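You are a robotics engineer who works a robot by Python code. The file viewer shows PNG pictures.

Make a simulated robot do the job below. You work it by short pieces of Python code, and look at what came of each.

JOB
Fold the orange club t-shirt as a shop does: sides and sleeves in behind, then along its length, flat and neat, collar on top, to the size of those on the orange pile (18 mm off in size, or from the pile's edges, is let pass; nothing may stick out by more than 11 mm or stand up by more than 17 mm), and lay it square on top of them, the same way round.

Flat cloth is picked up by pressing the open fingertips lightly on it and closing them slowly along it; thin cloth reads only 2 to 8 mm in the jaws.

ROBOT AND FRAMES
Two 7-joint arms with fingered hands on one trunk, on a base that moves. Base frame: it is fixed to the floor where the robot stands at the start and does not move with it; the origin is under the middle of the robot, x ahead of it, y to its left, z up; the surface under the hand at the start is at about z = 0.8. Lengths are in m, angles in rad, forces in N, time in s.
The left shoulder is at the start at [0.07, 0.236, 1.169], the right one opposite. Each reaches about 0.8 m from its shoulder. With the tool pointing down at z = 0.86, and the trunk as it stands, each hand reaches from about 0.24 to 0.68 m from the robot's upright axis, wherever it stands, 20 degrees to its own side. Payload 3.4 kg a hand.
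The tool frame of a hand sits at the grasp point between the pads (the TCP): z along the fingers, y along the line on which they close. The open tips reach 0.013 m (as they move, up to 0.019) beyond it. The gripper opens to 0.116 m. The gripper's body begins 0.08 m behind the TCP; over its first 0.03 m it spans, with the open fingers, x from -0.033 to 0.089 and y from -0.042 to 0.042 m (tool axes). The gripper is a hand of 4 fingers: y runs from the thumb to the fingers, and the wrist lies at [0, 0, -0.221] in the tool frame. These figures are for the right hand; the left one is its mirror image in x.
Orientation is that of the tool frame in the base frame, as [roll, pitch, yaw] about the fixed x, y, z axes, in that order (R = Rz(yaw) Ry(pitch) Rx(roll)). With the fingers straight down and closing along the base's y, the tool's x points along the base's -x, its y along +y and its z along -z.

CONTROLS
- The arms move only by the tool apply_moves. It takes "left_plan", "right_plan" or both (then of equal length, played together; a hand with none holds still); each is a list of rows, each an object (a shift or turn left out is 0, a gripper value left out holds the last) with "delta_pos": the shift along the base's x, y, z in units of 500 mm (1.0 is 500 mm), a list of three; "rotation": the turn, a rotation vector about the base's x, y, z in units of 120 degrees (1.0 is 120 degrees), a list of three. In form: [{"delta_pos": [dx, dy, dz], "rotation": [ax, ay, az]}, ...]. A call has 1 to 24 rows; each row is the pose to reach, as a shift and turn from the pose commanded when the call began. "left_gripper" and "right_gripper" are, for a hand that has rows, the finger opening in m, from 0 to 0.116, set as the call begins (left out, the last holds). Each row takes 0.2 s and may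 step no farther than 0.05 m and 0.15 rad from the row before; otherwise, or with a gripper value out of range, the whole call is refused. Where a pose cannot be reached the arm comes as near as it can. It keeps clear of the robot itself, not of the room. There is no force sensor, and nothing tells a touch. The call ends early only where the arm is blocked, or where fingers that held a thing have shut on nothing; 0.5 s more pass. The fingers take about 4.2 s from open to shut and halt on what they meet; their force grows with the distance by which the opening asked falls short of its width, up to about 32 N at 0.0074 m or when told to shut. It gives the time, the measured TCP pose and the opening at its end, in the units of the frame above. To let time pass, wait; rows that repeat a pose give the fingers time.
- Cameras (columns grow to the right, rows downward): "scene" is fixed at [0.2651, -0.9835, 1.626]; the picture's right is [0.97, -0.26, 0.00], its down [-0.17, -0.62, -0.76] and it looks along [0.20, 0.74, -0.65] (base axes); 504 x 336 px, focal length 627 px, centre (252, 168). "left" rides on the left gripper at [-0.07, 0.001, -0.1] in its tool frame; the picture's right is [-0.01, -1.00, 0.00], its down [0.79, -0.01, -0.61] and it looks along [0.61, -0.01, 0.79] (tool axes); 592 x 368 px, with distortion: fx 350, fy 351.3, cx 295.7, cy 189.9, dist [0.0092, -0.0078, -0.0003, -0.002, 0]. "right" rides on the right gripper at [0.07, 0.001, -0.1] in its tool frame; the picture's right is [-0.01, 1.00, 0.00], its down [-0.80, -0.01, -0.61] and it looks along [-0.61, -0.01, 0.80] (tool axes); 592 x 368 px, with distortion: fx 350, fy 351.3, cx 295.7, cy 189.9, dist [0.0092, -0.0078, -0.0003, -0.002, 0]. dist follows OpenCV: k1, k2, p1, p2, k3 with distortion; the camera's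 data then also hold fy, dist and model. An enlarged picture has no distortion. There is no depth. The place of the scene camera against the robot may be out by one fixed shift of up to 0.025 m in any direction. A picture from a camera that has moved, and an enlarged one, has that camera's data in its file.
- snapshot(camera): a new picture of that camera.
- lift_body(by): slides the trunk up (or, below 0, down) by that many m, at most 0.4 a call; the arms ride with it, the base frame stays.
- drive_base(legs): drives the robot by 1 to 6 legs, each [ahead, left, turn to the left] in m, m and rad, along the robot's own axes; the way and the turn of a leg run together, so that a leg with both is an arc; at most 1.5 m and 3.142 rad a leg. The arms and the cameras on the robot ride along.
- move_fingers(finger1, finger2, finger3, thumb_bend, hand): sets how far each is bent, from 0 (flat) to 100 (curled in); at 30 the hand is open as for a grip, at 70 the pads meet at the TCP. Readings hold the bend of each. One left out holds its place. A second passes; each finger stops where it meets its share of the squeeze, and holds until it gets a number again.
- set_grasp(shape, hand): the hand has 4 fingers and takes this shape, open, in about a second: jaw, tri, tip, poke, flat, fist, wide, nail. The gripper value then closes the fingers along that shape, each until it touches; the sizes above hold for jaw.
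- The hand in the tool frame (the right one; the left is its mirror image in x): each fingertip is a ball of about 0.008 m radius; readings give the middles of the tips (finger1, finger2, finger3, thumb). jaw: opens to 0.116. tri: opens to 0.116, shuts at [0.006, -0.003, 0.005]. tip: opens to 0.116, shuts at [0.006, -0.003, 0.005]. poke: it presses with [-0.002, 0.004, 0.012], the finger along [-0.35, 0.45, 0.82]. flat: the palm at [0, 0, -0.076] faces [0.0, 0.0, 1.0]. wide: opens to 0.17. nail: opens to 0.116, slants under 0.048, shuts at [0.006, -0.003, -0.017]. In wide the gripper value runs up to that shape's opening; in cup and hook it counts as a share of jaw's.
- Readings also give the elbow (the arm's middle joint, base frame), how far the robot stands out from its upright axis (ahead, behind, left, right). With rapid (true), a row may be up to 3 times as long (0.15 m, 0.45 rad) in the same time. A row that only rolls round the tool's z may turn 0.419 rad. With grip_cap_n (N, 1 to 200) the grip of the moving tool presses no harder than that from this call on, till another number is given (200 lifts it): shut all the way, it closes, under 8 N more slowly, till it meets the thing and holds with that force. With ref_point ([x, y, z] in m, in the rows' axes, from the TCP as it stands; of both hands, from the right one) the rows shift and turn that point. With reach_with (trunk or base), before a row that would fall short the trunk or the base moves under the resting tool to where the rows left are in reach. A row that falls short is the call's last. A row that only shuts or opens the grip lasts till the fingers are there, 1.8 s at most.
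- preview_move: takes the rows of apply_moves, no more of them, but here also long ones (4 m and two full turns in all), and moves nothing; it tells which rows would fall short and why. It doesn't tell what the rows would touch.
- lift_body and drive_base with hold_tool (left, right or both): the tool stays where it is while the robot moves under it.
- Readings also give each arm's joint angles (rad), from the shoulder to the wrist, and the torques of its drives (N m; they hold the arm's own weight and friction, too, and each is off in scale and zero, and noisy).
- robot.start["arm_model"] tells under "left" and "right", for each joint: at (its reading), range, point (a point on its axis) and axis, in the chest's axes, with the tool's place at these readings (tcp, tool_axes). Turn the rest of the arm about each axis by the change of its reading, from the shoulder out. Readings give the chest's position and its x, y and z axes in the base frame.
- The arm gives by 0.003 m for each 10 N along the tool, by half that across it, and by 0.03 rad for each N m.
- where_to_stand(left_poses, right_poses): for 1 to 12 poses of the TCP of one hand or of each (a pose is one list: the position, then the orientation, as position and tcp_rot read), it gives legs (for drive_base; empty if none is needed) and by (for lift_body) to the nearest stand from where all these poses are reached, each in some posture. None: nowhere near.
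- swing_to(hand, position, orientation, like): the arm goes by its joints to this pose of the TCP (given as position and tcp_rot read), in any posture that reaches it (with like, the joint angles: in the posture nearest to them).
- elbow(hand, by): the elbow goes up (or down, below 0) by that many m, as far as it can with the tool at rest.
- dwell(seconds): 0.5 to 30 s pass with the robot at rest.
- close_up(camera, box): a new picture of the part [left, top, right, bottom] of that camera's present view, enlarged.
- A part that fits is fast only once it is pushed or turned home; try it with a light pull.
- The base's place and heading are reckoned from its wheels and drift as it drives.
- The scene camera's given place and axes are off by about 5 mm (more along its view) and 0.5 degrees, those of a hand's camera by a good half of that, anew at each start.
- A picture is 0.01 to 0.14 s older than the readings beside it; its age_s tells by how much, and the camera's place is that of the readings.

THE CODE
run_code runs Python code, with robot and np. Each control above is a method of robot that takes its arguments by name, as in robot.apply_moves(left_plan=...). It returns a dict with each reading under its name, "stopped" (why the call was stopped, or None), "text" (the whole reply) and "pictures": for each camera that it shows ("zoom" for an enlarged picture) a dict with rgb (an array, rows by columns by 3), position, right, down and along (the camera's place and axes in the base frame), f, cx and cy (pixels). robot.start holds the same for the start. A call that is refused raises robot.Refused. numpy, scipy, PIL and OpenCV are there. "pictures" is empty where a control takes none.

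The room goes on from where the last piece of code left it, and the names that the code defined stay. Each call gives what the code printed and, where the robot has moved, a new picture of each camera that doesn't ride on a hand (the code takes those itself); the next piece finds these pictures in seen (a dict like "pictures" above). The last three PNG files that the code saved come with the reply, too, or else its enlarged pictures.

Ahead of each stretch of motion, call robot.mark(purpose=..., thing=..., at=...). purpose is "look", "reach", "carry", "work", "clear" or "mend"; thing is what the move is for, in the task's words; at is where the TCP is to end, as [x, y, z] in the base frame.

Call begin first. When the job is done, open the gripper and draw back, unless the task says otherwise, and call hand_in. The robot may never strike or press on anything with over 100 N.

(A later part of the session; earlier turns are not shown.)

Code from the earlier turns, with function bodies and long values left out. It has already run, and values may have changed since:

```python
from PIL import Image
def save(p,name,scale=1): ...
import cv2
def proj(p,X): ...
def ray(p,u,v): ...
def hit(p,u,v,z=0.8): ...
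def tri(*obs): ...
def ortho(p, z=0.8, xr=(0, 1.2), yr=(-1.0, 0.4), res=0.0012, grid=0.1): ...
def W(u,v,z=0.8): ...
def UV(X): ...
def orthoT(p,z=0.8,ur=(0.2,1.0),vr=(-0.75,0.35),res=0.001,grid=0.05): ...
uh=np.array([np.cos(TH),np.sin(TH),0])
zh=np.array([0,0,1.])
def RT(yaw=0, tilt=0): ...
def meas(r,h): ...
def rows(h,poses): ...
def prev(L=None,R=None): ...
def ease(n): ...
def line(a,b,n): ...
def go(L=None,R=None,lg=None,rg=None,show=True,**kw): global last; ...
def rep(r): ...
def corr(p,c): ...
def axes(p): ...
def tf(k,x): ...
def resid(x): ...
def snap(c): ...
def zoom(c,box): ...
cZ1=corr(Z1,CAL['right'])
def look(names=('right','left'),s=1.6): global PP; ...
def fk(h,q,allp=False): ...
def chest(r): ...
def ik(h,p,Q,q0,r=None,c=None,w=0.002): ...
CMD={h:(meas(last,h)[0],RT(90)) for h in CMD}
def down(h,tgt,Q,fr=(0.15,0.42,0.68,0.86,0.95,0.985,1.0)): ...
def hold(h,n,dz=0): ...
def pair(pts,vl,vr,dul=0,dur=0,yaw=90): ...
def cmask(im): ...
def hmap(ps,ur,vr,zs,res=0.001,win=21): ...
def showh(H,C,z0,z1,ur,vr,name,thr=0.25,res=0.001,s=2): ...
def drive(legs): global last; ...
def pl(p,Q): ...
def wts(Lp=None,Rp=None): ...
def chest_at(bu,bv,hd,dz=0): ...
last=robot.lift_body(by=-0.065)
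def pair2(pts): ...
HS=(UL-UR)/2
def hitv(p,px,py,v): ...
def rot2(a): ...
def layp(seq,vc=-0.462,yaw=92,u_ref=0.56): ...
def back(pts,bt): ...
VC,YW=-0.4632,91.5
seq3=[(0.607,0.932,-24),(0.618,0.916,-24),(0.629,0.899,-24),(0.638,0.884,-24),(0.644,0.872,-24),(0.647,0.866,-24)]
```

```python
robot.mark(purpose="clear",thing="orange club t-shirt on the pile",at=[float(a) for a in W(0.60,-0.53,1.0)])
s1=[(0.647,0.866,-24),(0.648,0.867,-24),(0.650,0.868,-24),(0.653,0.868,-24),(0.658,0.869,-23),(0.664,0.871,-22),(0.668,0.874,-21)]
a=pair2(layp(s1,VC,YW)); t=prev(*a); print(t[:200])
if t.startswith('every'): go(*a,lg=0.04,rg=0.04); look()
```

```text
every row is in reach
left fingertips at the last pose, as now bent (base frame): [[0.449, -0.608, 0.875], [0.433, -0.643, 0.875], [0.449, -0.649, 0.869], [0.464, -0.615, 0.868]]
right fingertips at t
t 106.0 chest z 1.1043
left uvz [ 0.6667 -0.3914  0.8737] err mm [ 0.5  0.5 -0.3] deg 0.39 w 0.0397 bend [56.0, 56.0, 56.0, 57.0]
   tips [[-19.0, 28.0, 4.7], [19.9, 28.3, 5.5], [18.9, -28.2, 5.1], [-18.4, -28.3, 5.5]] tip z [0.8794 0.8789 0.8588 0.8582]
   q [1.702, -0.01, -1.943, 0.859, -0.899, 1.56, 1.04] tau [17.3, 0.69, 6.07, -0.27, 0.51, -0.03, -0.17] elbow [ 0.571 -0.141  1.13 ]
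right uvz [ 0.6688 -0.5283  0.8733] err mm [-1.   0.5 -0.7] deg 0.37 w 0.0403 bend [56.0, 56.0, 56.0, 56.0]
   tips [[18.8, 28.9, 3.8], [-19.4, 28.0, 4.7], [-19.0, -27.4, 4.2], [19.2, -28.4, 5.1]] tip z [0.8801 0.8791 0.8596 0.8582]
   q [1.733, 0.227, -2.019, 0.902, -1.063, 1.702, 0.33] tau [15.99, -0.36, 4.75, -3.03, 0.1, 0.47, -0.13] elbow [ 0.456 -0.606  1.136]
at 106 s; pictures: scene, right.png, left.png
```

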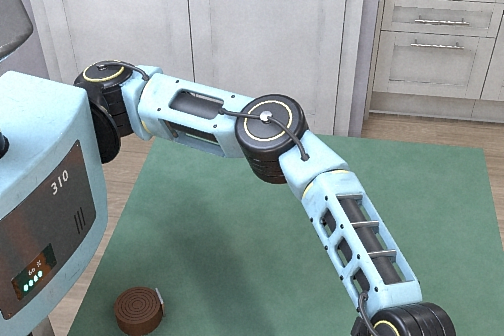

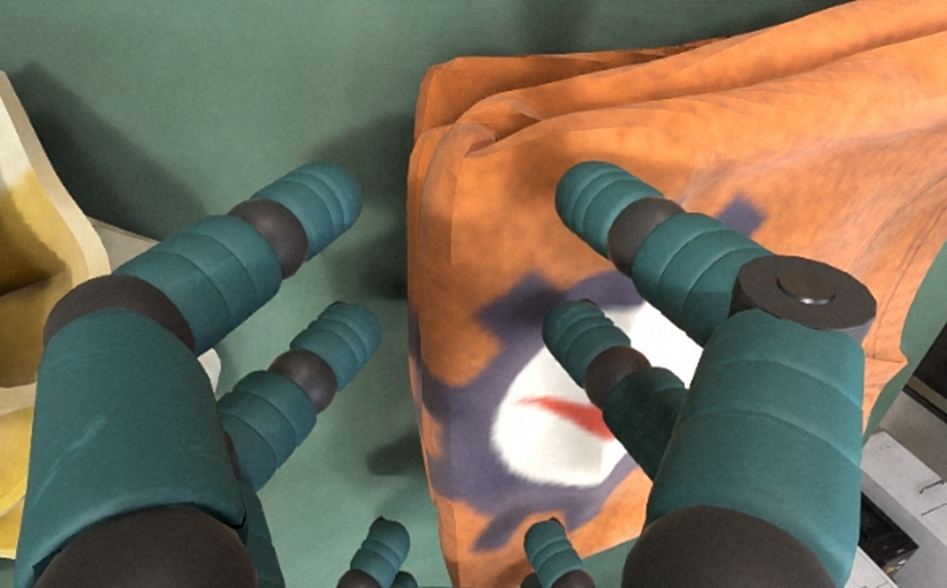

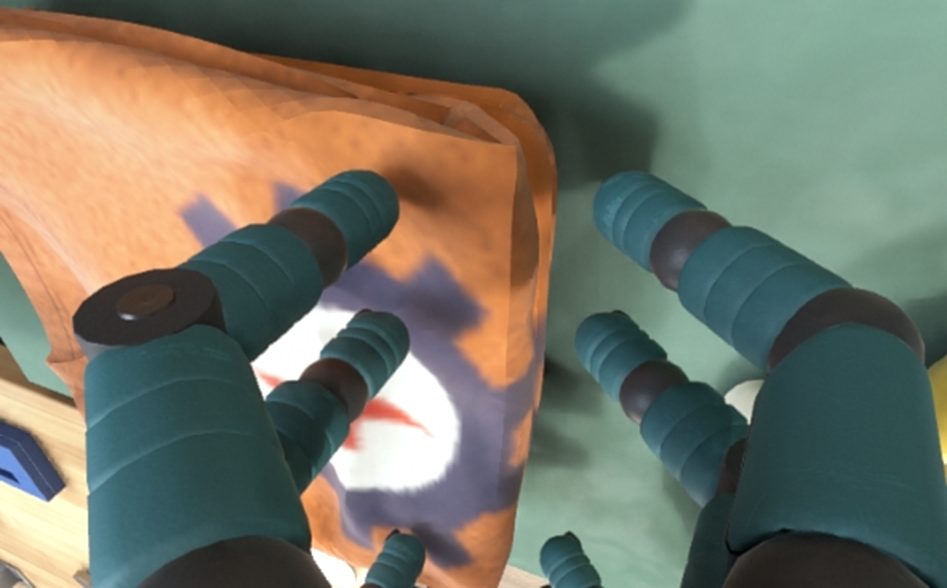

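```python
hs=HS+0.001
pts=[(0.670,0.881,-20,hs),(0.670,0.897,-18,hs),(0.663,0.92,-15,hs+0.004),(0.648,0.947,-12,hs+0.012),(0.628,0.974,-9,hs+0.021),(0.605,0.998,-6,hs+0.03),(0.582,1.018,-3,hs+0.037),(0.563,1.032,-1,hs+0.042),(0.553,1.038,0,hs+0.044),(0.55,1.04,0,hs+0.045)]
a=pair2([(u,VC+(u-0.56)*0.026,z,YW,t,s) for u,z,t,s in pts]); t=prev(*a); print(t[:200])
if t.startswith('every'):
    go(a[0][:2],a[1][:2],show=False) if False else None
    go(*a,lg=0.116,rg=0.116); look(s=2)
```

```text
every row is in reach
left fingertips at the last pose, as now bent (base frame): [[0.339, -0.514, 1.035], [0.324, -0.549, 1.035], [0.377, -0.571, 1.035], [0.39, -0.535, 1.035]]
right fingertips at th
t 108.6 chest z 1.1051
left uvz [ 0.5465 -0.3499  1.0394] err mm [-0.6  0.1 -0.6] deg 0.24 w 0.1159 bend [30.0, 30.0, 30.0, 26.0]
   tips [[-19.2, 65.6, 5.5], [20.0, 66.9, 4.8], [18.6, -66.6, 4.8], [-19.3, -65.8, 4.8]] tip z [1.0342 1.0348 1.0343 1.0344]
   q [2.304, 0.295, -1.82, 1.77, -0.883, 1.45, 1.606] tau [12.26, 2.95, 7.08, -1.19, 0.3, -0.2, -0.18] elbow [ 0.524 -0.045  1.28 ]
right uvz [ 0.552  -0.5769  1.0397] err mm [-1.   0.  -0.3] deg 0.31 w 0.116 bend [30.0, 30.0, 30.0, 29.0]
   tips [[18.8, 66.1, 5.2], [-18.9, 65.7, 4.9], [-19.1, -66.7, 5.1], [17.7, -65.0, 5.4]] tip z [1.0343 1.0345 1.0348 1.0346]
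   q [2.293, 0.929, -1.934, 1.88, -1.11, 1.667, 0.632] tau [9.65, -3.5, 6.02, -3.15, 0.01, 0.24, -0.16] elbow [ 0.295 -0.738  1.22 ]
at 109 s; pictures: scene, right.png, left.png
```

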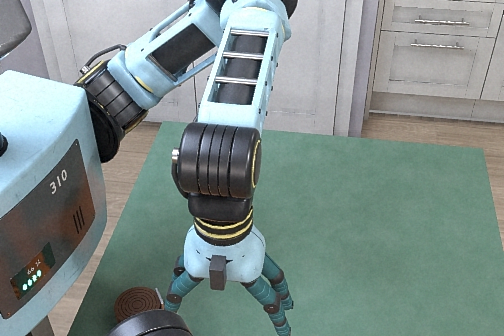

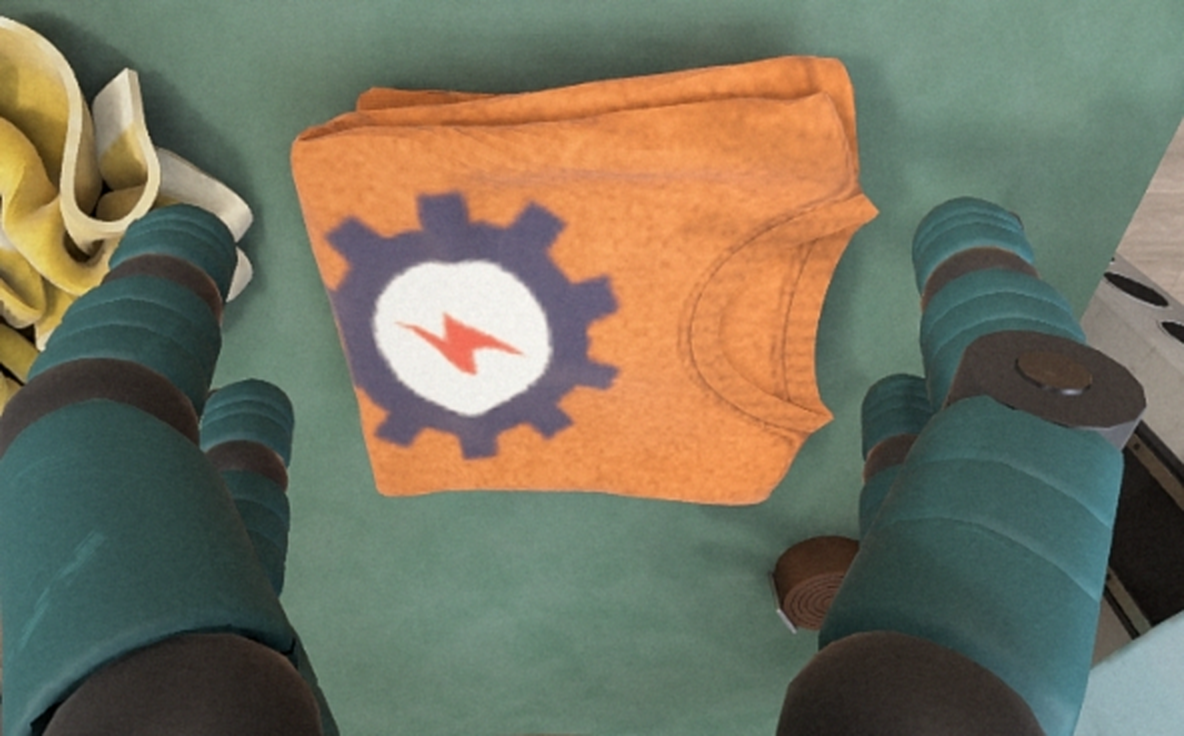

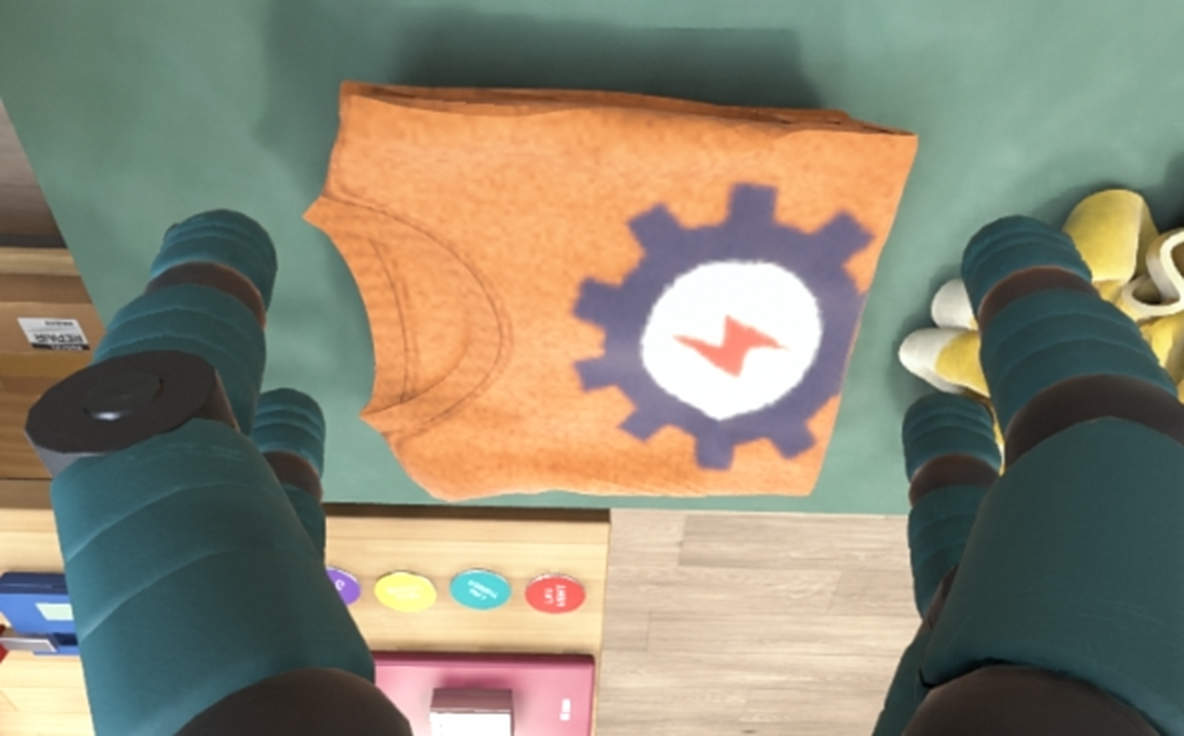

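```python
P8=dict(PP); P8['zr']=zoom('right',[125,15,465,265]); P8['zl']=zoom('left',[135,20,475,265])
ur,vr=(0.39,0.70),(-0.60,-0.33)
H,C=hmap([P8['zr'],P8['zl']],ur,vr,np.arange(0.835,0.90,0.0005),res=0.0007,win=18)
im=cv2.applyColorMap((np.clip((H-0.845)/(0.04),0,1)*255).astype(np.uint8),cv2.COLORMAP_JET)[...,::-1].copy(); im[C<0.3]=60
im=cv2.resize(im,None,fx=2.2,fy=2.2,interpolation=cv2.INTER_NEAREST)
for r in range(14,H.shape[0],21):
    for c in range(14,H.shape[1],21):
        if C[r,c]>=0.3: cv2.putText(im,'%d'%round((H[r,c]-0.8)*1000),(int(c*2.2)-8,int(r*2.2)+4),0,0.45,(0,0,0),1)
for x in np.arange(0.4,0.7,.05): cv2.putText(im,'%.2f'%x,(2,int((ur[1]-x)/0.0007*2.2)),0,0.4,(255,255,255),1)
for y in np.arange(-0.6,-0.33,.05): cv2.putText(im,'%.2f'%y,(int((vr[1]-y)/0.0007*2.2),12),0,0.4,(255,255,255),1)
Image.fromarray(im).save('h.png'); H8,C8=H,C
save(P8['zr'],'zr.png',2.4); save(P8['zl'],'zl.png',2.4)
```

```text
at 109 s; pictures: h.png, zr.png, zl.png
```

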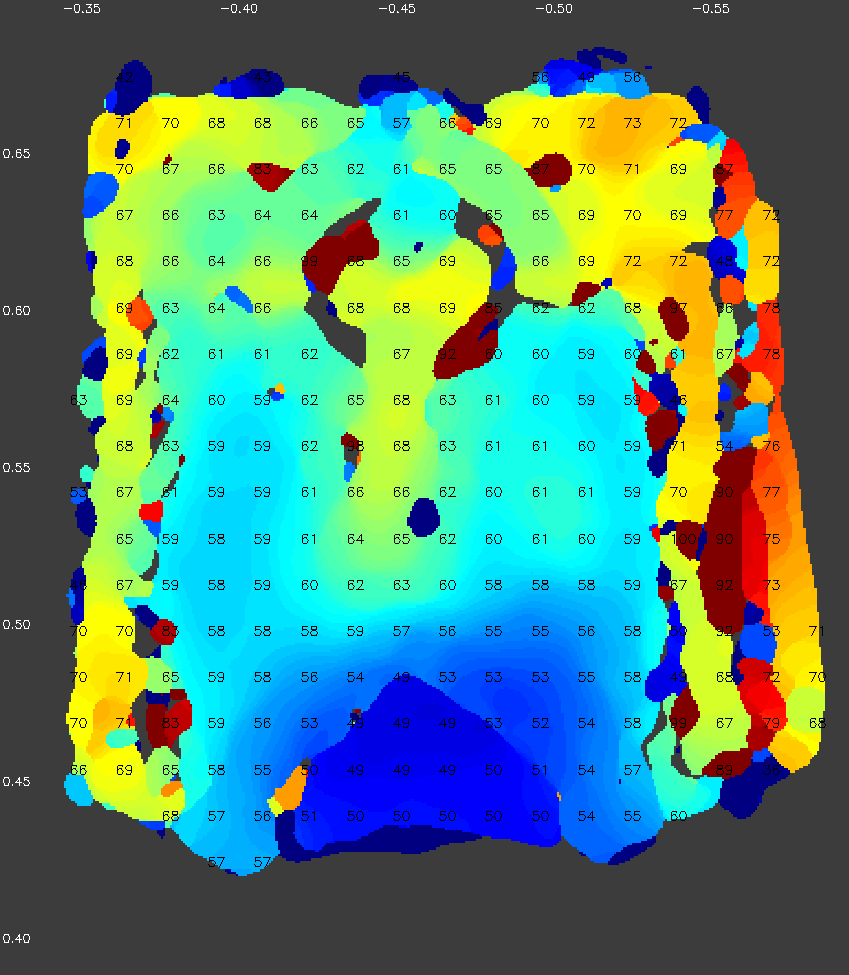

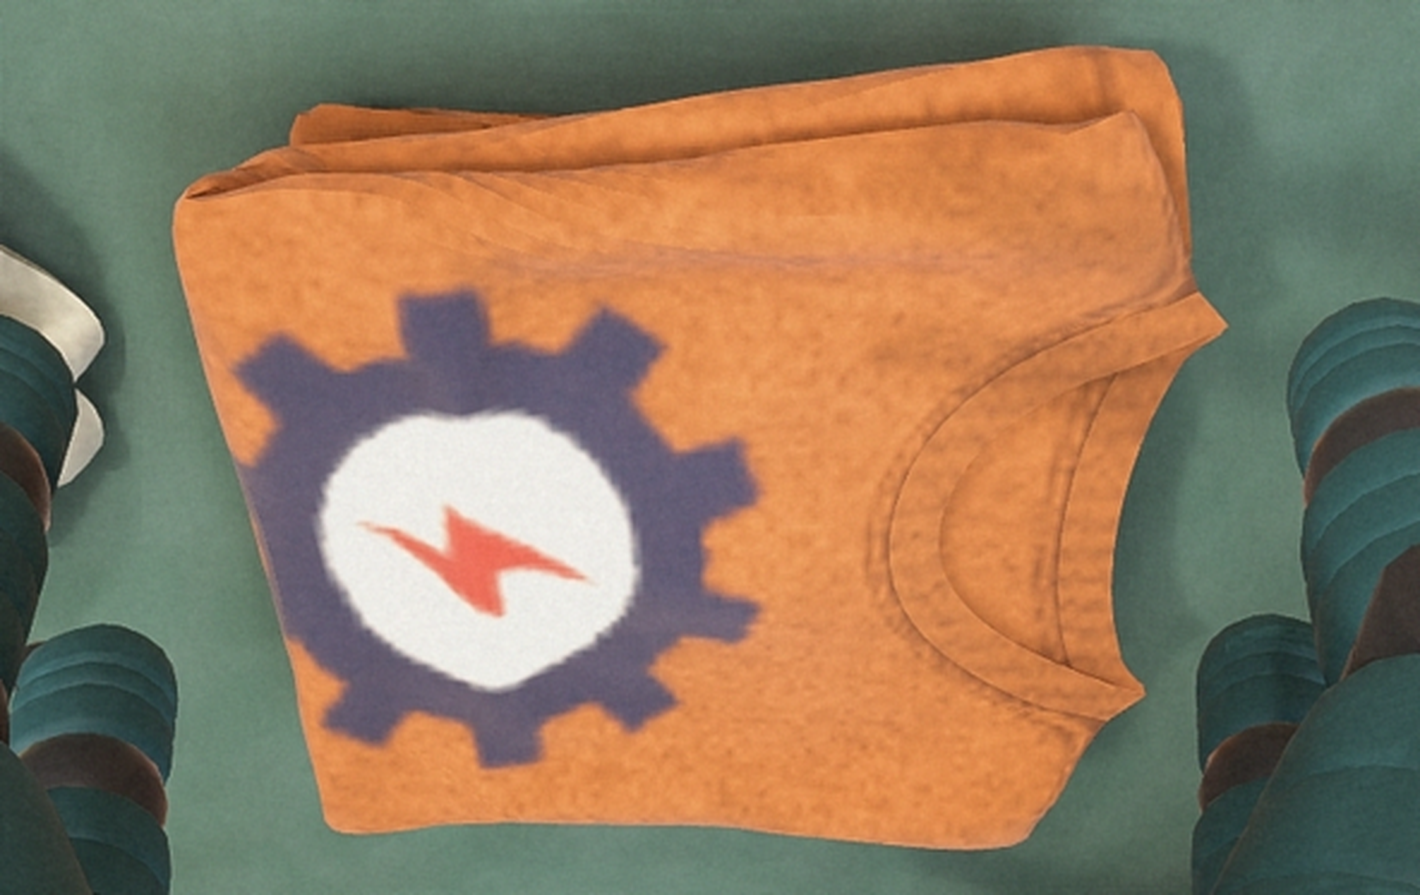

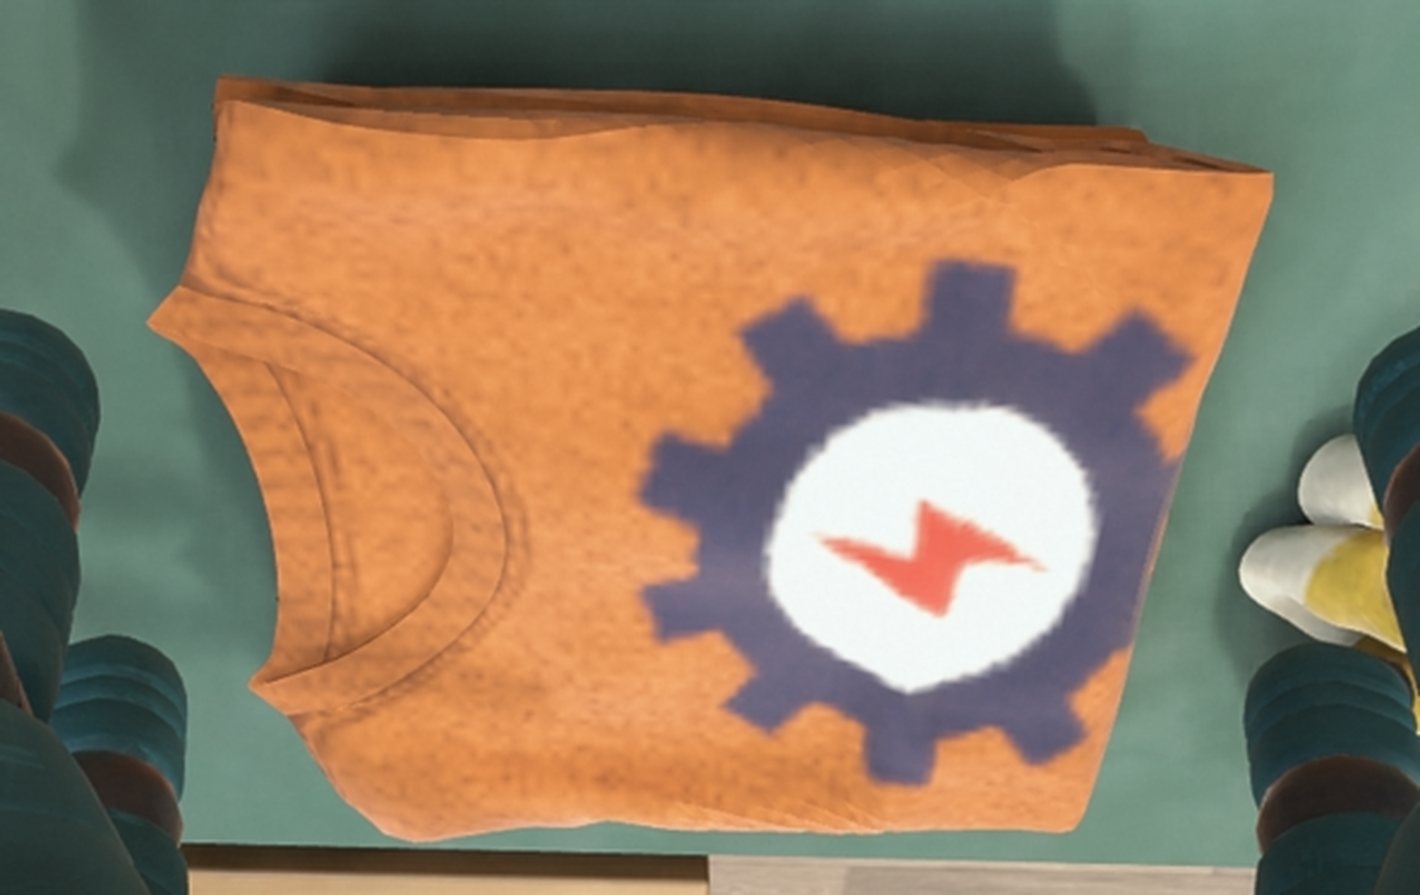

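```python
zr,zl=P8['zr'],P8['zl']
def o(p,pts,z): return [UV(hit(p,(x+.5)/2.4-.5,(y+.5)/2.4-.5,z))[:2].round(3).tolist() for x,y in pts]
print('R hem layer',o(zr,[(1184,100),(1155,51),(1085,45),(950,62),(800,85),(650,102),(500,126),(400,138),(275,149)],0.848))
print('R top layer',o(zr,[(1133,112),(1050,122),(900,130),(750,150),(600,163),(450,172),(300,173),(180,200)],0.864))
print('R pile low',o(zr,[(320,104),(420,108),(520,115)],0.811))
print('L hem layer',o(zl,[(220,76),(350,86),(500,89),(700,95),(850,113),(1000,130),(1150,143)],0.848))
print('L top layer',o(zl,[(228,100),(350,127),(500,139),(680,124),(900,140),(1100,165),(1273,175)],0.864))
print('L pile low',o(zl,[(1135,128),(1000,126)],0.811))
print('fold R cam',o(zr,[(173,230),(215,400),(270,580),(325,820)],0.860),'fold L cam',o(zl,[(1273,190),(1200,400),(1135,650),(1078,825)],0.860))
for nm,a,b in[('tipR',(1228,326),(249,686)),('tipL',(1145,691),(147,322))]:
    X,e=tri((zr,a[0]/2.4,a[1]/2.4),(zl,b[0]/2.4,b[1]/2.4)); print(nm,UV(X).round(4),np.round(e,4))
ur,vr=(0.39,0.70),(-0.62,-0.32)
Image.fromarray(np.hstack([orthoT(zl,0.855,ur,(-0.46,-0.32),0.0004,0.02),orthoT(zr,0.855,ur,(-0.62,-0.46),0.0004,0.02),orthoT(cZ1,0.836,ur,vr,0.0004,0.02)])).save('a.png')
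```

```text
R hem layer [[0.446, -0.574], [0.454, -0.584], [0.47, -0.584], [0.498, -0.581], [0.531, -0.575], [0.564, -0.571], [0.598, -0.566], [0.62, -0.563], [0.649, -0.56]]
R top layer [[0.461, -0.575], [0.479, -0.573], [0.51, -0.571], [0.542, -0.566], [0.574, -0.563], [0.607, -0.56], [0.639, -0.56], [0.667, -0.553]]
R pile low [[0.648, -0.56], [0.623, -0.559], [0.598, -0.558]]
L hem layer [[0.444, -0.355], [0.472, -0.356], [0.504, -0.356], [0.547, -0.355], [0.58, -0.358], [0.613, -0.36], [0.646, -0.362]]
L top layer [[0.45, -0.355], [0.474, -0.36], [0.505, -0.361], [0.543, -0.357], [0.588, -0.358], [0.631, -0.362], [0.668, -0.363]]
L pile low [[0.656, -0.369], [0.622, -0.369]]
fold R cam [[0.672, -0.545], [0.672, -0.502], [0.669, -0.448], [0.67, -0.355]] fold L cam [[0.671, -0.367], [0.669, -0.418], [0.673, -0.494], [0.673, -0.562]]
tipR [ 0.424  -0.5223  0.8519] [0.0005 0.0005]
tipL [ 0.4196 -0.4089  0.8552] [0.0003 0.0003]
at 109 s; pictures: a.png
```

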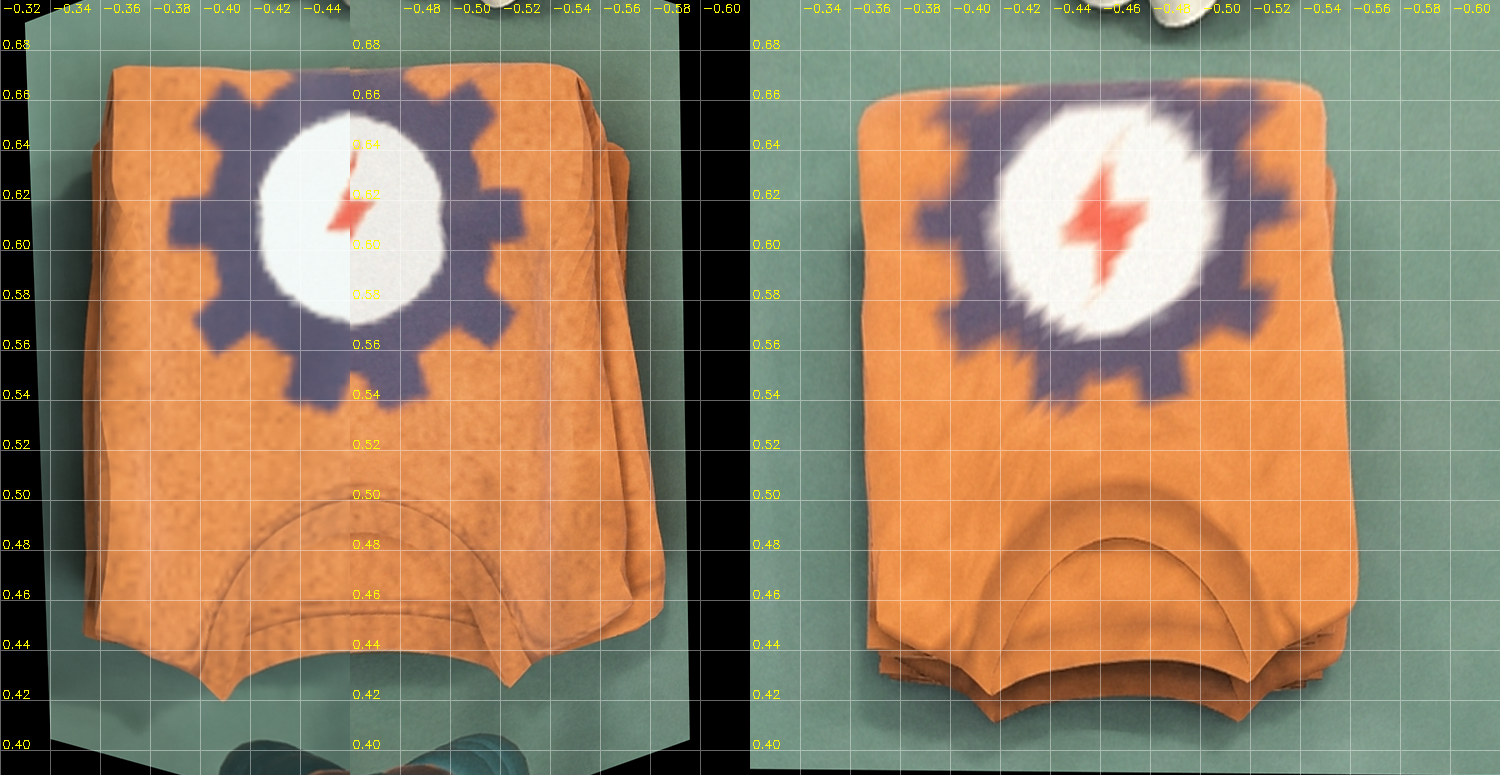

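```python
WT=0.055
def shovel(h,u,v,z,tilt=30,w=WT,yaw=1.5):
    # pose that puts the middle between the two lower fingertips at (u,v,z)
    s=1 if h=='left' else -1
    Q=RT(yaw,s*tilt); return W(u,v,z)-Q.apply([0,s*(w/2+0.008),0.0042]),Q
UT=0.487
La=line(CMD['left'],shovel('left',UT,-0.325,0.895),16); Ra=line(CMD['right'],shovel('right',UT,-0.615,0.895),16)
Lb=[shovel('left',UT,v,z) for v,z in[(-0.33,0.856),(-0.372,0.856)]]+[shovel('left',UT-0.08,-0.372,0.86)]
Rb=[shovel('right',UT,v,z) for v,z in[(-0.61,0.856),(-0.551,0.856)]]+[shovel('right',UT-0.08,-0.551,0.86)]
print(prev(La+Lb,Ra+Rb))
for h,pl_ in (('left',La[3::4]+Lb),('right',Ra[3::4]+Rb)):
    q=np.array(last[h+'_joint angles'])
    for p,Q in pl_:
        q,e=ik(h,p,Q,q); pts_=fk(h,q,True)[2]; c0,Cm=chest(last); print(h,q.round(2),round(e,4),'elbow',UV(c0+Cm@pts_[3]).round(2),'wrist',UV(c0+Cm@pts_[5]).round(2))
```

```text
every row is in reach
left fingertips at the last pose, as now bent (base frame): [[0.248, -0.488, 0.844], [0.213, -0.474, 0.844], [0.169, -0.579, 0.91], [0.204, -0.594, 0.91]]
right fingertips at the last pose, as now bent (base frame): [[0.163, -0.579, 0.91], [0.198, -0.593, 0.91], [0.154, -0.699, 0.844], [0.12, -0.685, 0.844]]
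left [ 2.27  0.36 -1.8   1.95 -1.04  1.31  1.41] 0.0 elbow [ 0.53 -0.03  1.27] wrist [ 0.52 -0.33  1.23]
left [ 2.2   0.47 -1.8   2.18 -1.26  1.11  1.15] 0.0 elbow [ 0.54 -0.    1.25] wrist [ 0.49 -0.3   1.19]
left [ 2.11  0.57 -1.86  2.35 -1.5   0.92  0.83] 0.0 elbow [0.55 0.02 1.22] wrist [ 0.48 -0.26  1.14]
left [ 2.03  0.63 -1.94  2.41 -1.65  0.77  0.52] 0.0 elbow [0.56 0.04 1.2 ] wrist [ 0.48 -0.24  1.11]
left [ 1.93  0.58 -2.01  2.39 -1.84  0.74  0.61] 0.0 elbow [0.57 0.02 1.18] wrist [ 0.48 -0.25  1.07]
left [ 1.9   0.42 -1.96  2.26 -1.82  0.74  0.65] 0.0 elbow [ 0.58 -0.02  1.18] wrist [ 0.48 -0.29  1.07]
left [ 1.87  0.28 -1.87  2.41 -2.    0.88  1.02] 0.0 elbow [ 0.58 -0.06  1.18] wrist [ 0.4  -0.29  1.07]
right [ 2.26  0.98 -1.99  1.88 -1.05  1.63  0.89] 0.0 elbow [ 0.29 -0.75  1.21] wrist [ 0.56 -0.6   1.23]
right [ 2.23  1.1  -2.07  1.92 -0.99  1.55  1.25] 0.0 elbow [ 0.27 -0.76  1.18] wrist [ 0.55 -0.64  1.19]
right [ 2.2   1.27 -2.15  2.   -0.98  1.44  1.59] 0.0 elbow [ 0.23 -0.77  1.15] wrist [ 0.52 -0.67  1.14]
right [ 2.18  1.43 -2.2   2.07 -1.01  1.35  1.84] 0.0 elbow [ 0.2  -0.78  1.13] wrist [ 0.49 -0.7   1.11]
right [ 2.1   1.41 -2.26  2.07 -1.06  1.23  1.8 ] 0.0 elbow [ 0.2  -0.78  1.12] wrist [ 0.49 -0.69  1.07]
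right [ 2.08  1.3  -2.25  2.19 -1.08  1.1   1.98] 0.0 elbow [ 0.23 -0.78  1.14] wrist [ 0.49 -0.63  1.07]
right [ 2.07  1.68 -2.19  2.47 -1.24  1.28  2.04] 0.0 elbow [ 0.14 -0.77  1.09] wrist [ 0.41 -0.63  1.07]
at 109 s; pictures: scene
```

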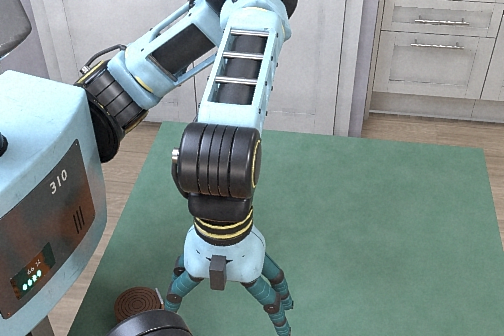

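```python
robot.mark(purpose="mend",thing="orange club t-shirt, flared side edges",at=[float(a) for a in shovel('right',UT,-0.615,0.885)[0]])
drive([[-0.08,0,0]])
for h in CMD: CMD[h]=(meas(last,h)[0]+0.0007*uh+0.0003*zh,CMD[h][1])
La=line(CMD['left'],shovel('left',UT,-0.325,0.885),16); Ra=line(CMD['right'],shovel('right',UT,-0.615,0.885),16)
t=prev(La+Lb,Ra+Rb); print(t[:300])
if t.startswith('every'): go(La,Ra,lg=WT,rg=WT); look(s=2)
```

```text
base [ 0.1085 -0.2413  0.    ] -13.82 None
t 110.6 chest z 1.1051
left uvz [ 0.4681 -0.3309  1.04  ] err mm [4.6 0.4 0. ] deg 0.25 w 0.1159 bend [30.0, 30.0, 30.0, 26.0]
   tips [[-19.2, 65.6, 5.5], [20.0, 66.9, 4.8], [18.6, -66.6, 4.8], [-19.3, -65.8, 4.8]] tip z [1.0348 1.0354 1.0349 1.035 ]
   q [2.304, 0.295, -1.819, 1.766, -0.883, 1.452, 1.604] tau [12.65, 3.74, 6.96, -1.23, 0.22, -0.19, -0.15] elbow [ 0.447 -0.025  1.28 ]
right uvz [ 0.4726 -0.5574  1.0398] err mm [ 3.9  0.9 -0.2] deg 0.24 w 0.116 bend [30.0, 30.0, 30.0, 29.0]
   tips [[18.8, 66.1, 5.2], [-18.9, 65.7, 4.9], [-19.1, -66.7, 5.1], [17.7, -65.0, 5.4]] tip z [1.0343 1.0347 1.035  1.0346]
   q [2.293, 0.932, -1.934, 1.883, -1.108, 1.665, 0.634] tau [10.35, -2.71, 6.19, -2.64, -0.02, 0.17, -0.16] elbow [ 0.215 -0.719  1.22 ]
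every row is in reach
left fingertips at the last pose, as now bent (base frame): [[0.247, -0.489, 0.844], [0.212, -0.474, 0.844], [0.169, -0.58, 0.909], [0.204, -0.594, 0.909]]
right fingertips at the last pose, as now bent (base frame): [[0.164, -0.579, 0.91], [0.199, -0.594, 0.91], [0.155, -0.7, 
t 114.2 chest z 1.1042
left uvz [ 0.4875 -0.3535  0.906 ] err mm [-0.2  0.2 -0.4] deg 0.36 w 0.0545 bend [51.0, 51.0, 51.0, 51.0]
   tips [[-18.9, 34.7, 4.6], [19.7, 35.0, 5.1], [18.8, -34.6, 5.1], [-19.1, -35.4, 5.2]] tip z [0.8847 0.8843 0.9188 0.919 ]
   q [1.895, 0.635, -1.902, 2.145, -1.52, 0.806, 0.195] tau [12.07, 1.06, 8.6, 0.19, 0.21, -0.71, -0.21] elbow [0.489 0.055 1.171]
right uvz [ 0.4862 -0.5863  0.9061] err mm [-0.   0.  -0.3] deg 0.29 w 0.0545 bend [51.0, 51.0, 51.0, 51.0]
   tips [[18.2, 34.6, 4.4], [-19.2, 35.6, 4.5], [-18.8, -34.2, 3.8], [19.0, -35.5, 4.4]] tip z [0.9194 0.9198 0.8858 0.8847]
   q [2.033, 1.14, -2.154, 1.728, -0.885, 1.286, 1.696] tau [10.06, -2.89, 6.76, -1.32, 0.37, 0.07, -0.1] elbow [ 0.191 -0.749  1.151]
at 114 s; pictures: scene, right.png, left.png
```

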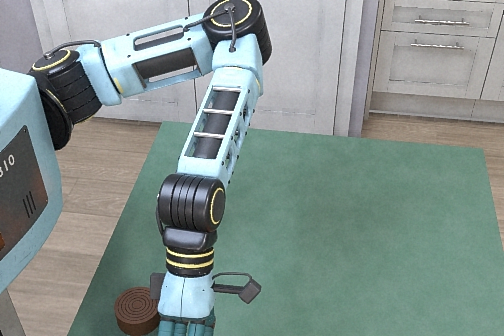

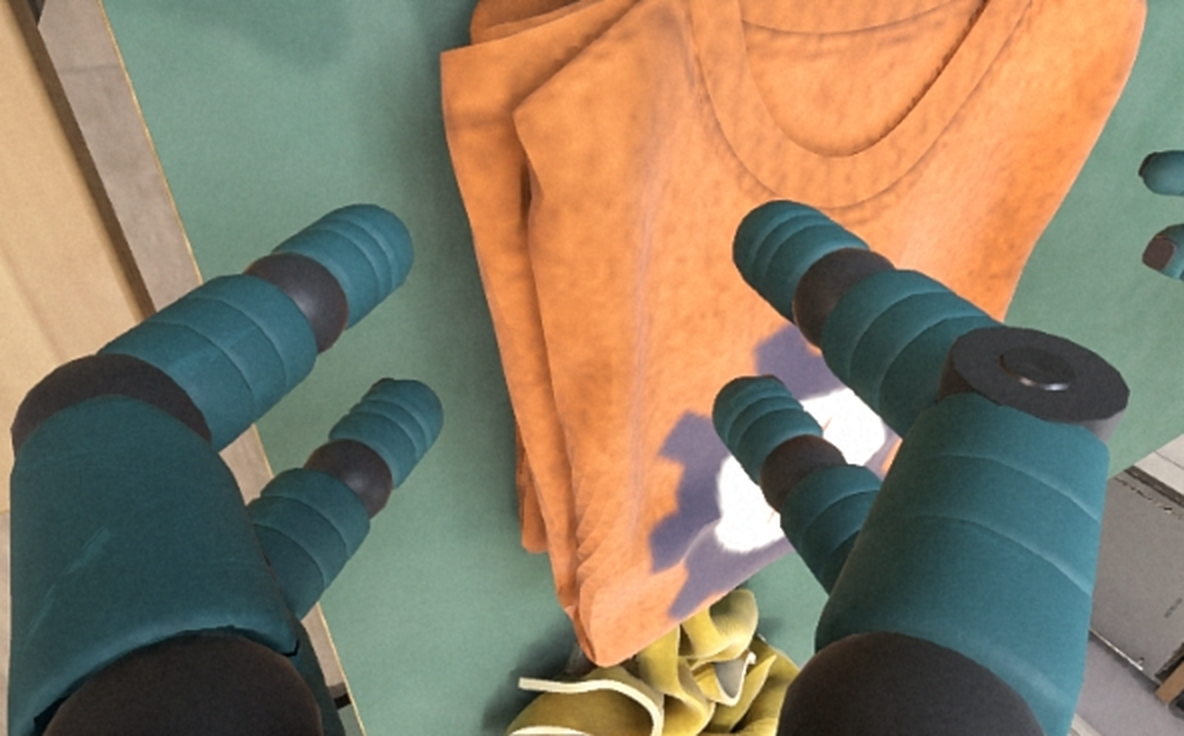

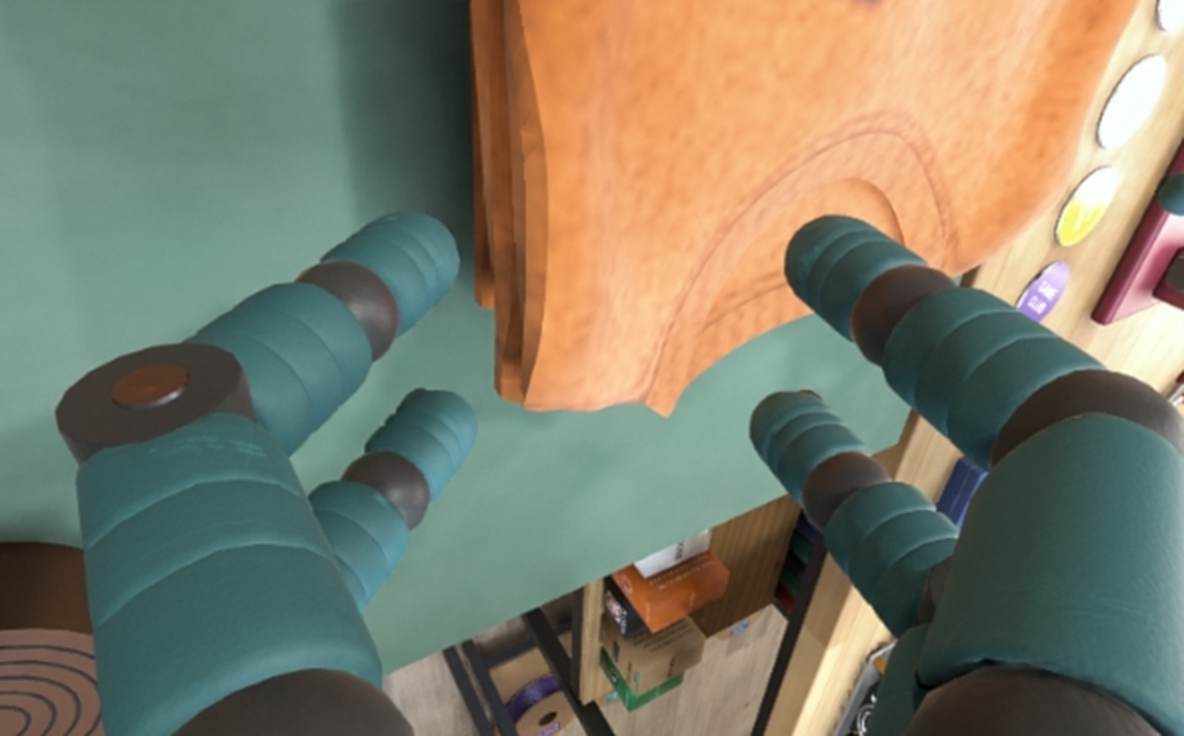

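```python
P9=dict(PP)
for nm,c,a,p,b in[('hem R','right',(441,54),zr,(1155,51)),('top R','right',(514,114),zr,(1133,112)),('hem L','left',(498,398),zl,(220,76)),('top L','left',(526,408),zl,(228,100)),('tip L','left',(667,417),zl,(147,322)),('fold R','right',(597,665),zr,(178,205)),('pile R','right',(527,550),zr,(320,104))]:
    X,e=tri((PP[c],a[0]/2-.25,a[1]/2-.25),(p,b[0]/2.4,b[1]/2.4)); print(nm,UV(X).round(4),np.round(e,4))
save(zoom('right',[200,0,360,100]),'zr.png',2); save(zoom('left',[215,100,375,220]),'zl.png',2)
```

```text
hem R [ 0.4509 -0.5816  0.8373] [0.0006 0.0006]
top R [ 0.4593 -0.5737  0.857 ] [0.0006 0.0006]
hem L [ 0.4447 -0.3538  0.8496] [0.0009 0.0009]
top L [ 0.4498 -0.3554  0.8628] [0.0005 0.0005]
tip L [ 0.418  -0.4102  0.8511] [0.0006 0.0006]
fold R [ 0.6661 -0.5543  0.8672] [0.0011 0.0011]
pile R [ 0.6458 -0.5617  0.8189] [0. 0.]
at 114 s; pictures: zr.png, zl.png
```

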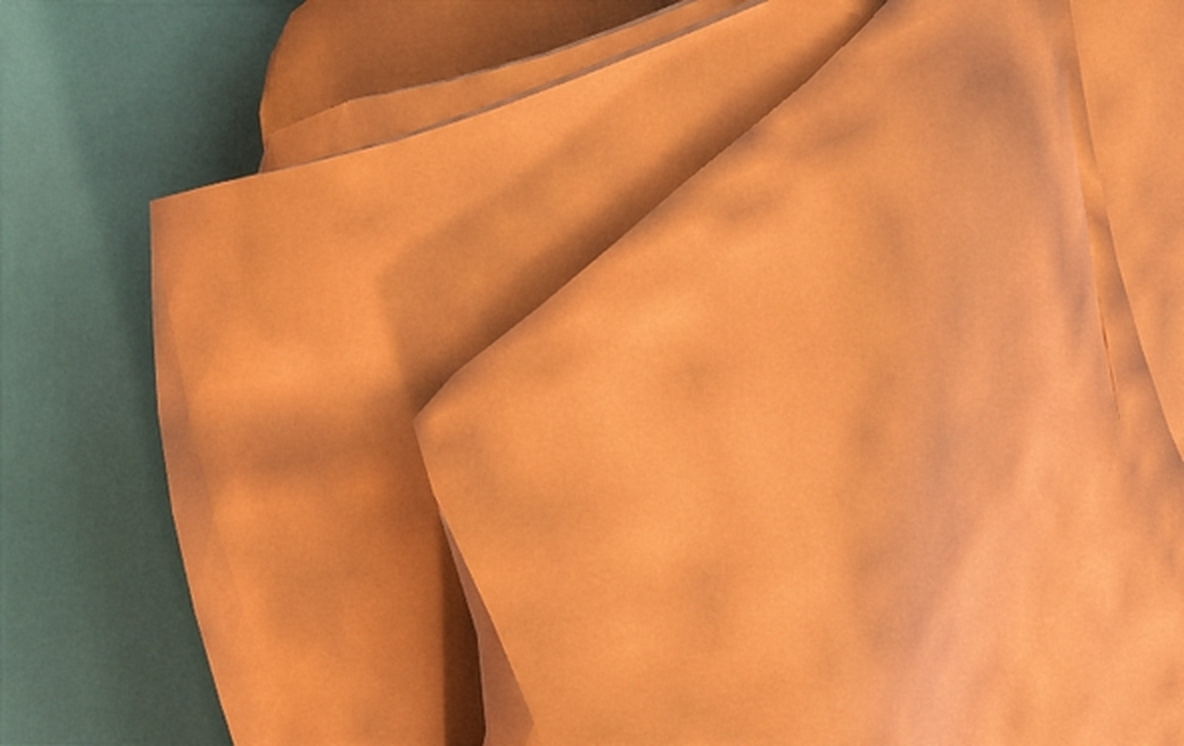

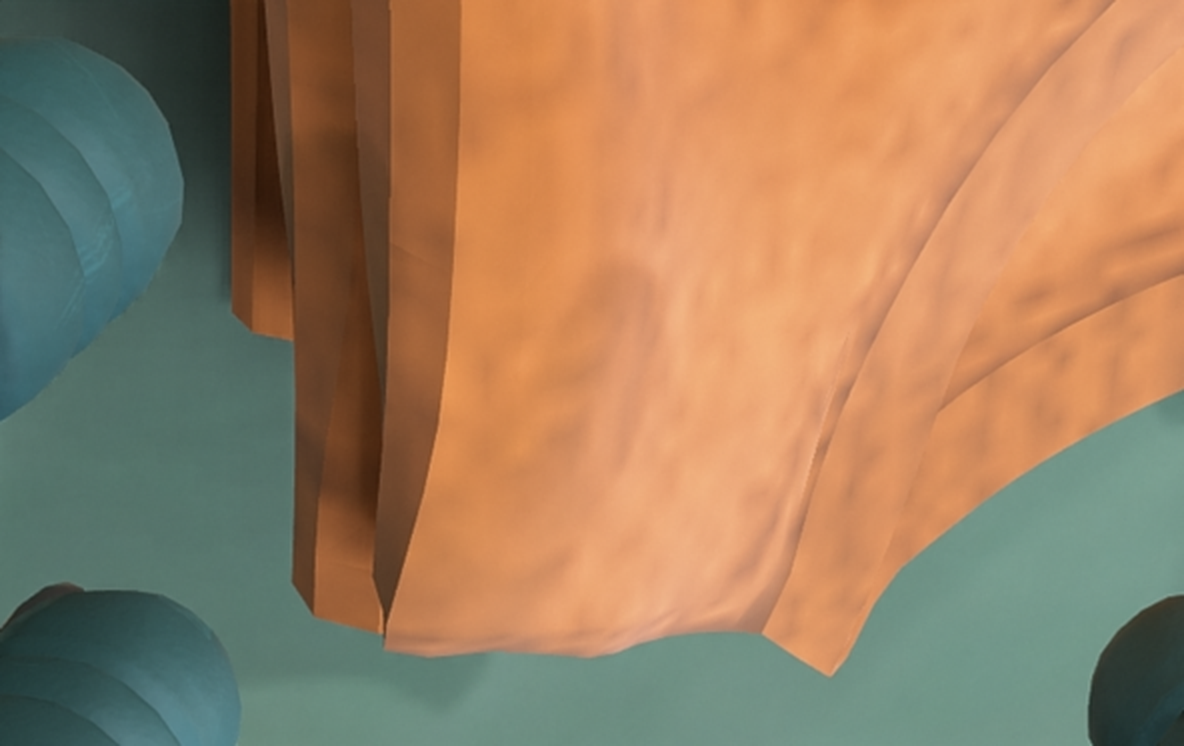

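```python
robot.mark(purpose="mend",thing="orange club t-shirt, tuck the side edges in",at=[float(a) for a in shovel('right',UT,-0.552,0.855)[0]])
def sh2(Lq,Rq,u=None):
    u=UT if u is None else u
    return [shovel('left',u,v,z) for v,z in Lq],[shovel('right',u,v,z) for v,z in Rq]
Lq=[(-0.326,0.877),(-0.329,0.864),(-0.333,0.854),(-0.338,0.849),(-0.343,0.848),(-0.348,0.849),(-0.352,0.850),(-0.356,0.852),(-0.359,0.853)]
Rq=[(-0.614,0.874),(-0.611,0.857),(-0.605,0.844),(-0.597,0.839),(-0.590,0.839),(-0.584,0.841),(-0.579,0.844),(-0.574,0.849),(-0.570,0.852)]
go(*sh2(Lq,Rq)); look(s=2)
```

```text
t 116.6 chest z 1.1043
left uvz [ 0.4871 -0.3877  0.8743] err mm [-0.6 -0.1 -0.1] deg 0.36 w 0.0546 bend [51.0, 51.0, 51.0, 51.0]
   tips [[-19.4, 36.0, 4.6], [19.7, 35.0, 5.1], [18.8, -34.6, 5.1], [-19.1, -35.4, 5.2]] tip z [0.8524 0.8526 0.8871 0.8873]
   q [1.831, 0.485, -1.939, 2.039, -1.607, 0.745, 0.271] tau [13.32, 1.07, 8.71, 0.66, 0.1, -0.78, -0.17] elbow [0.501 0.013 1.16 ]
right uvz [ 0.4855 -0.5414  0.8727] err mm [-0.8 -0.1 -0.7] deg 0.29 w 0.0547 bend [51.0, 51.0, 51.0, 51.0]
   tips [[18.2, 34.6, 4.4], [-19.2, 35.6, 4.5], [-18.8, -34.2, 3.8], [19.0, -35.5, 4.4]] tip z [0.886  0.8864 0.8524 0.8513]
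   q [1.957, 1.084, -2.157, 1.82, -0.929, 1.133, 1.784] tau [9.97, -2.82, 6.99, -1.4, 0.47, 0.08, -0.19] elbow [ 0.208 -0.745  1.146]
at 117 s; pictures: scene, right.png, left.png
```

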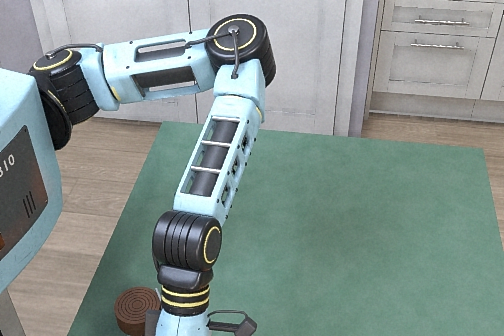

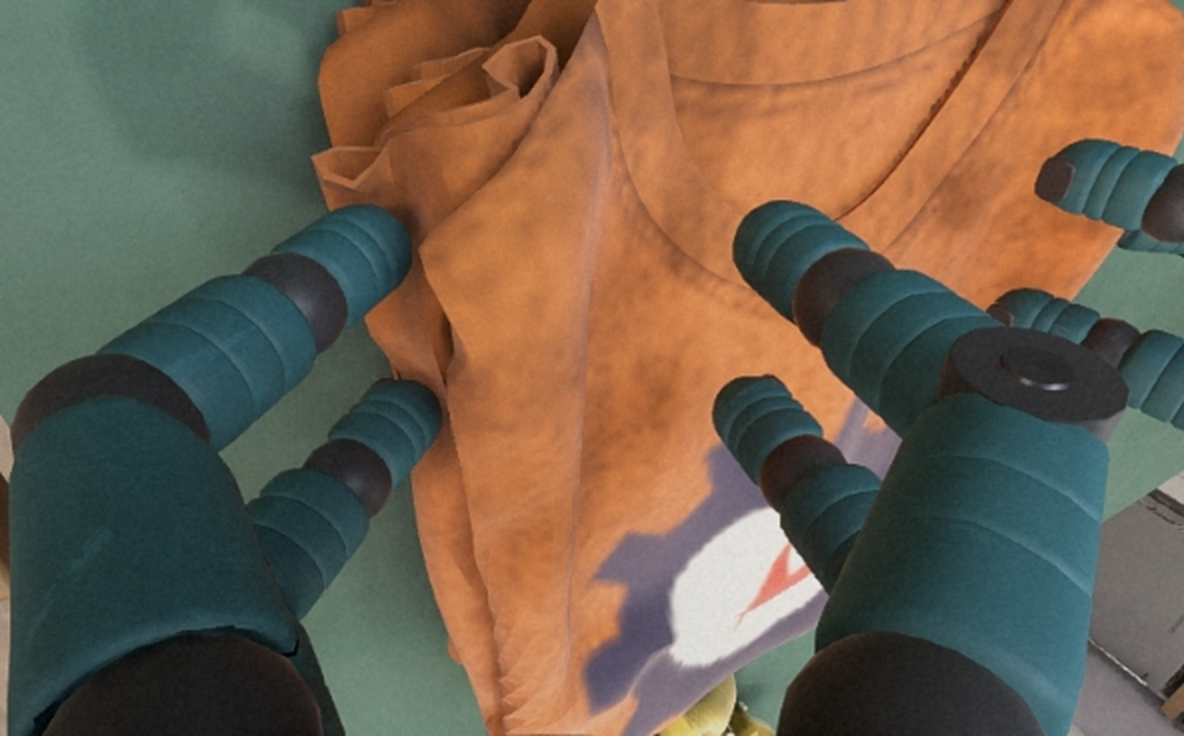

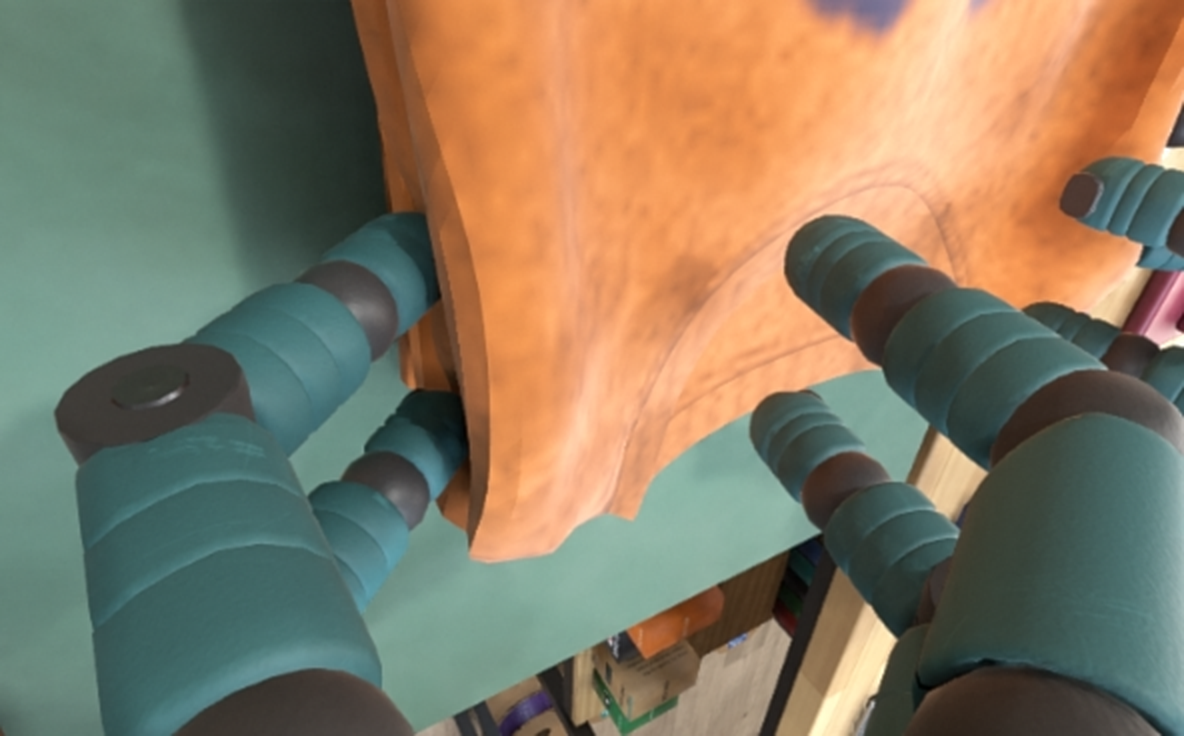

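```python
save(zoom('right',[140,0,330,130]),'zr.png',2.2); save(zoom('left',[170,130,370,300]),'zl.png',2)
for nm,(x,y),z in[('hem corner',(313,156),0.84),('flap end',(545,40),0.85),('top corner',(420,246),0.863),('hem edge',(415,500),0.848),('hem edge',(448,640),0.848),('top edge',(470,530),0.865)]:
    print(nm,UV(hit(PP['right'],x/2,y/2,z)).round(3))
for nm,(x,y),z in[('hem corner',(438,505),0.848),('top corner',(470,555),0.866),('tip',(633,519),0.852)]:
    print(nm,UV(hit(PP['left'],x/2,y/2,z)).round(3))
```

```text
hem corner [ 0.456 -0.573  0.84 ]
flap end [ 0.439 -0.535  0.85 ]
top corner [ 0.464 -0.564  0.863]
hem edge [ 0.531 -0.569  0.848]
hem edge [ 0.586 -0.567  0.848]
top edge [ 0.528 -0.562  0.865]
hem corner [ 0.445 -0.36   0.848]
top corner [ 0.447 -0.36   0.866]
tip [ 0.418 -0.41   0.852]
at 117 s; pictures: zr.png, zl.png
```

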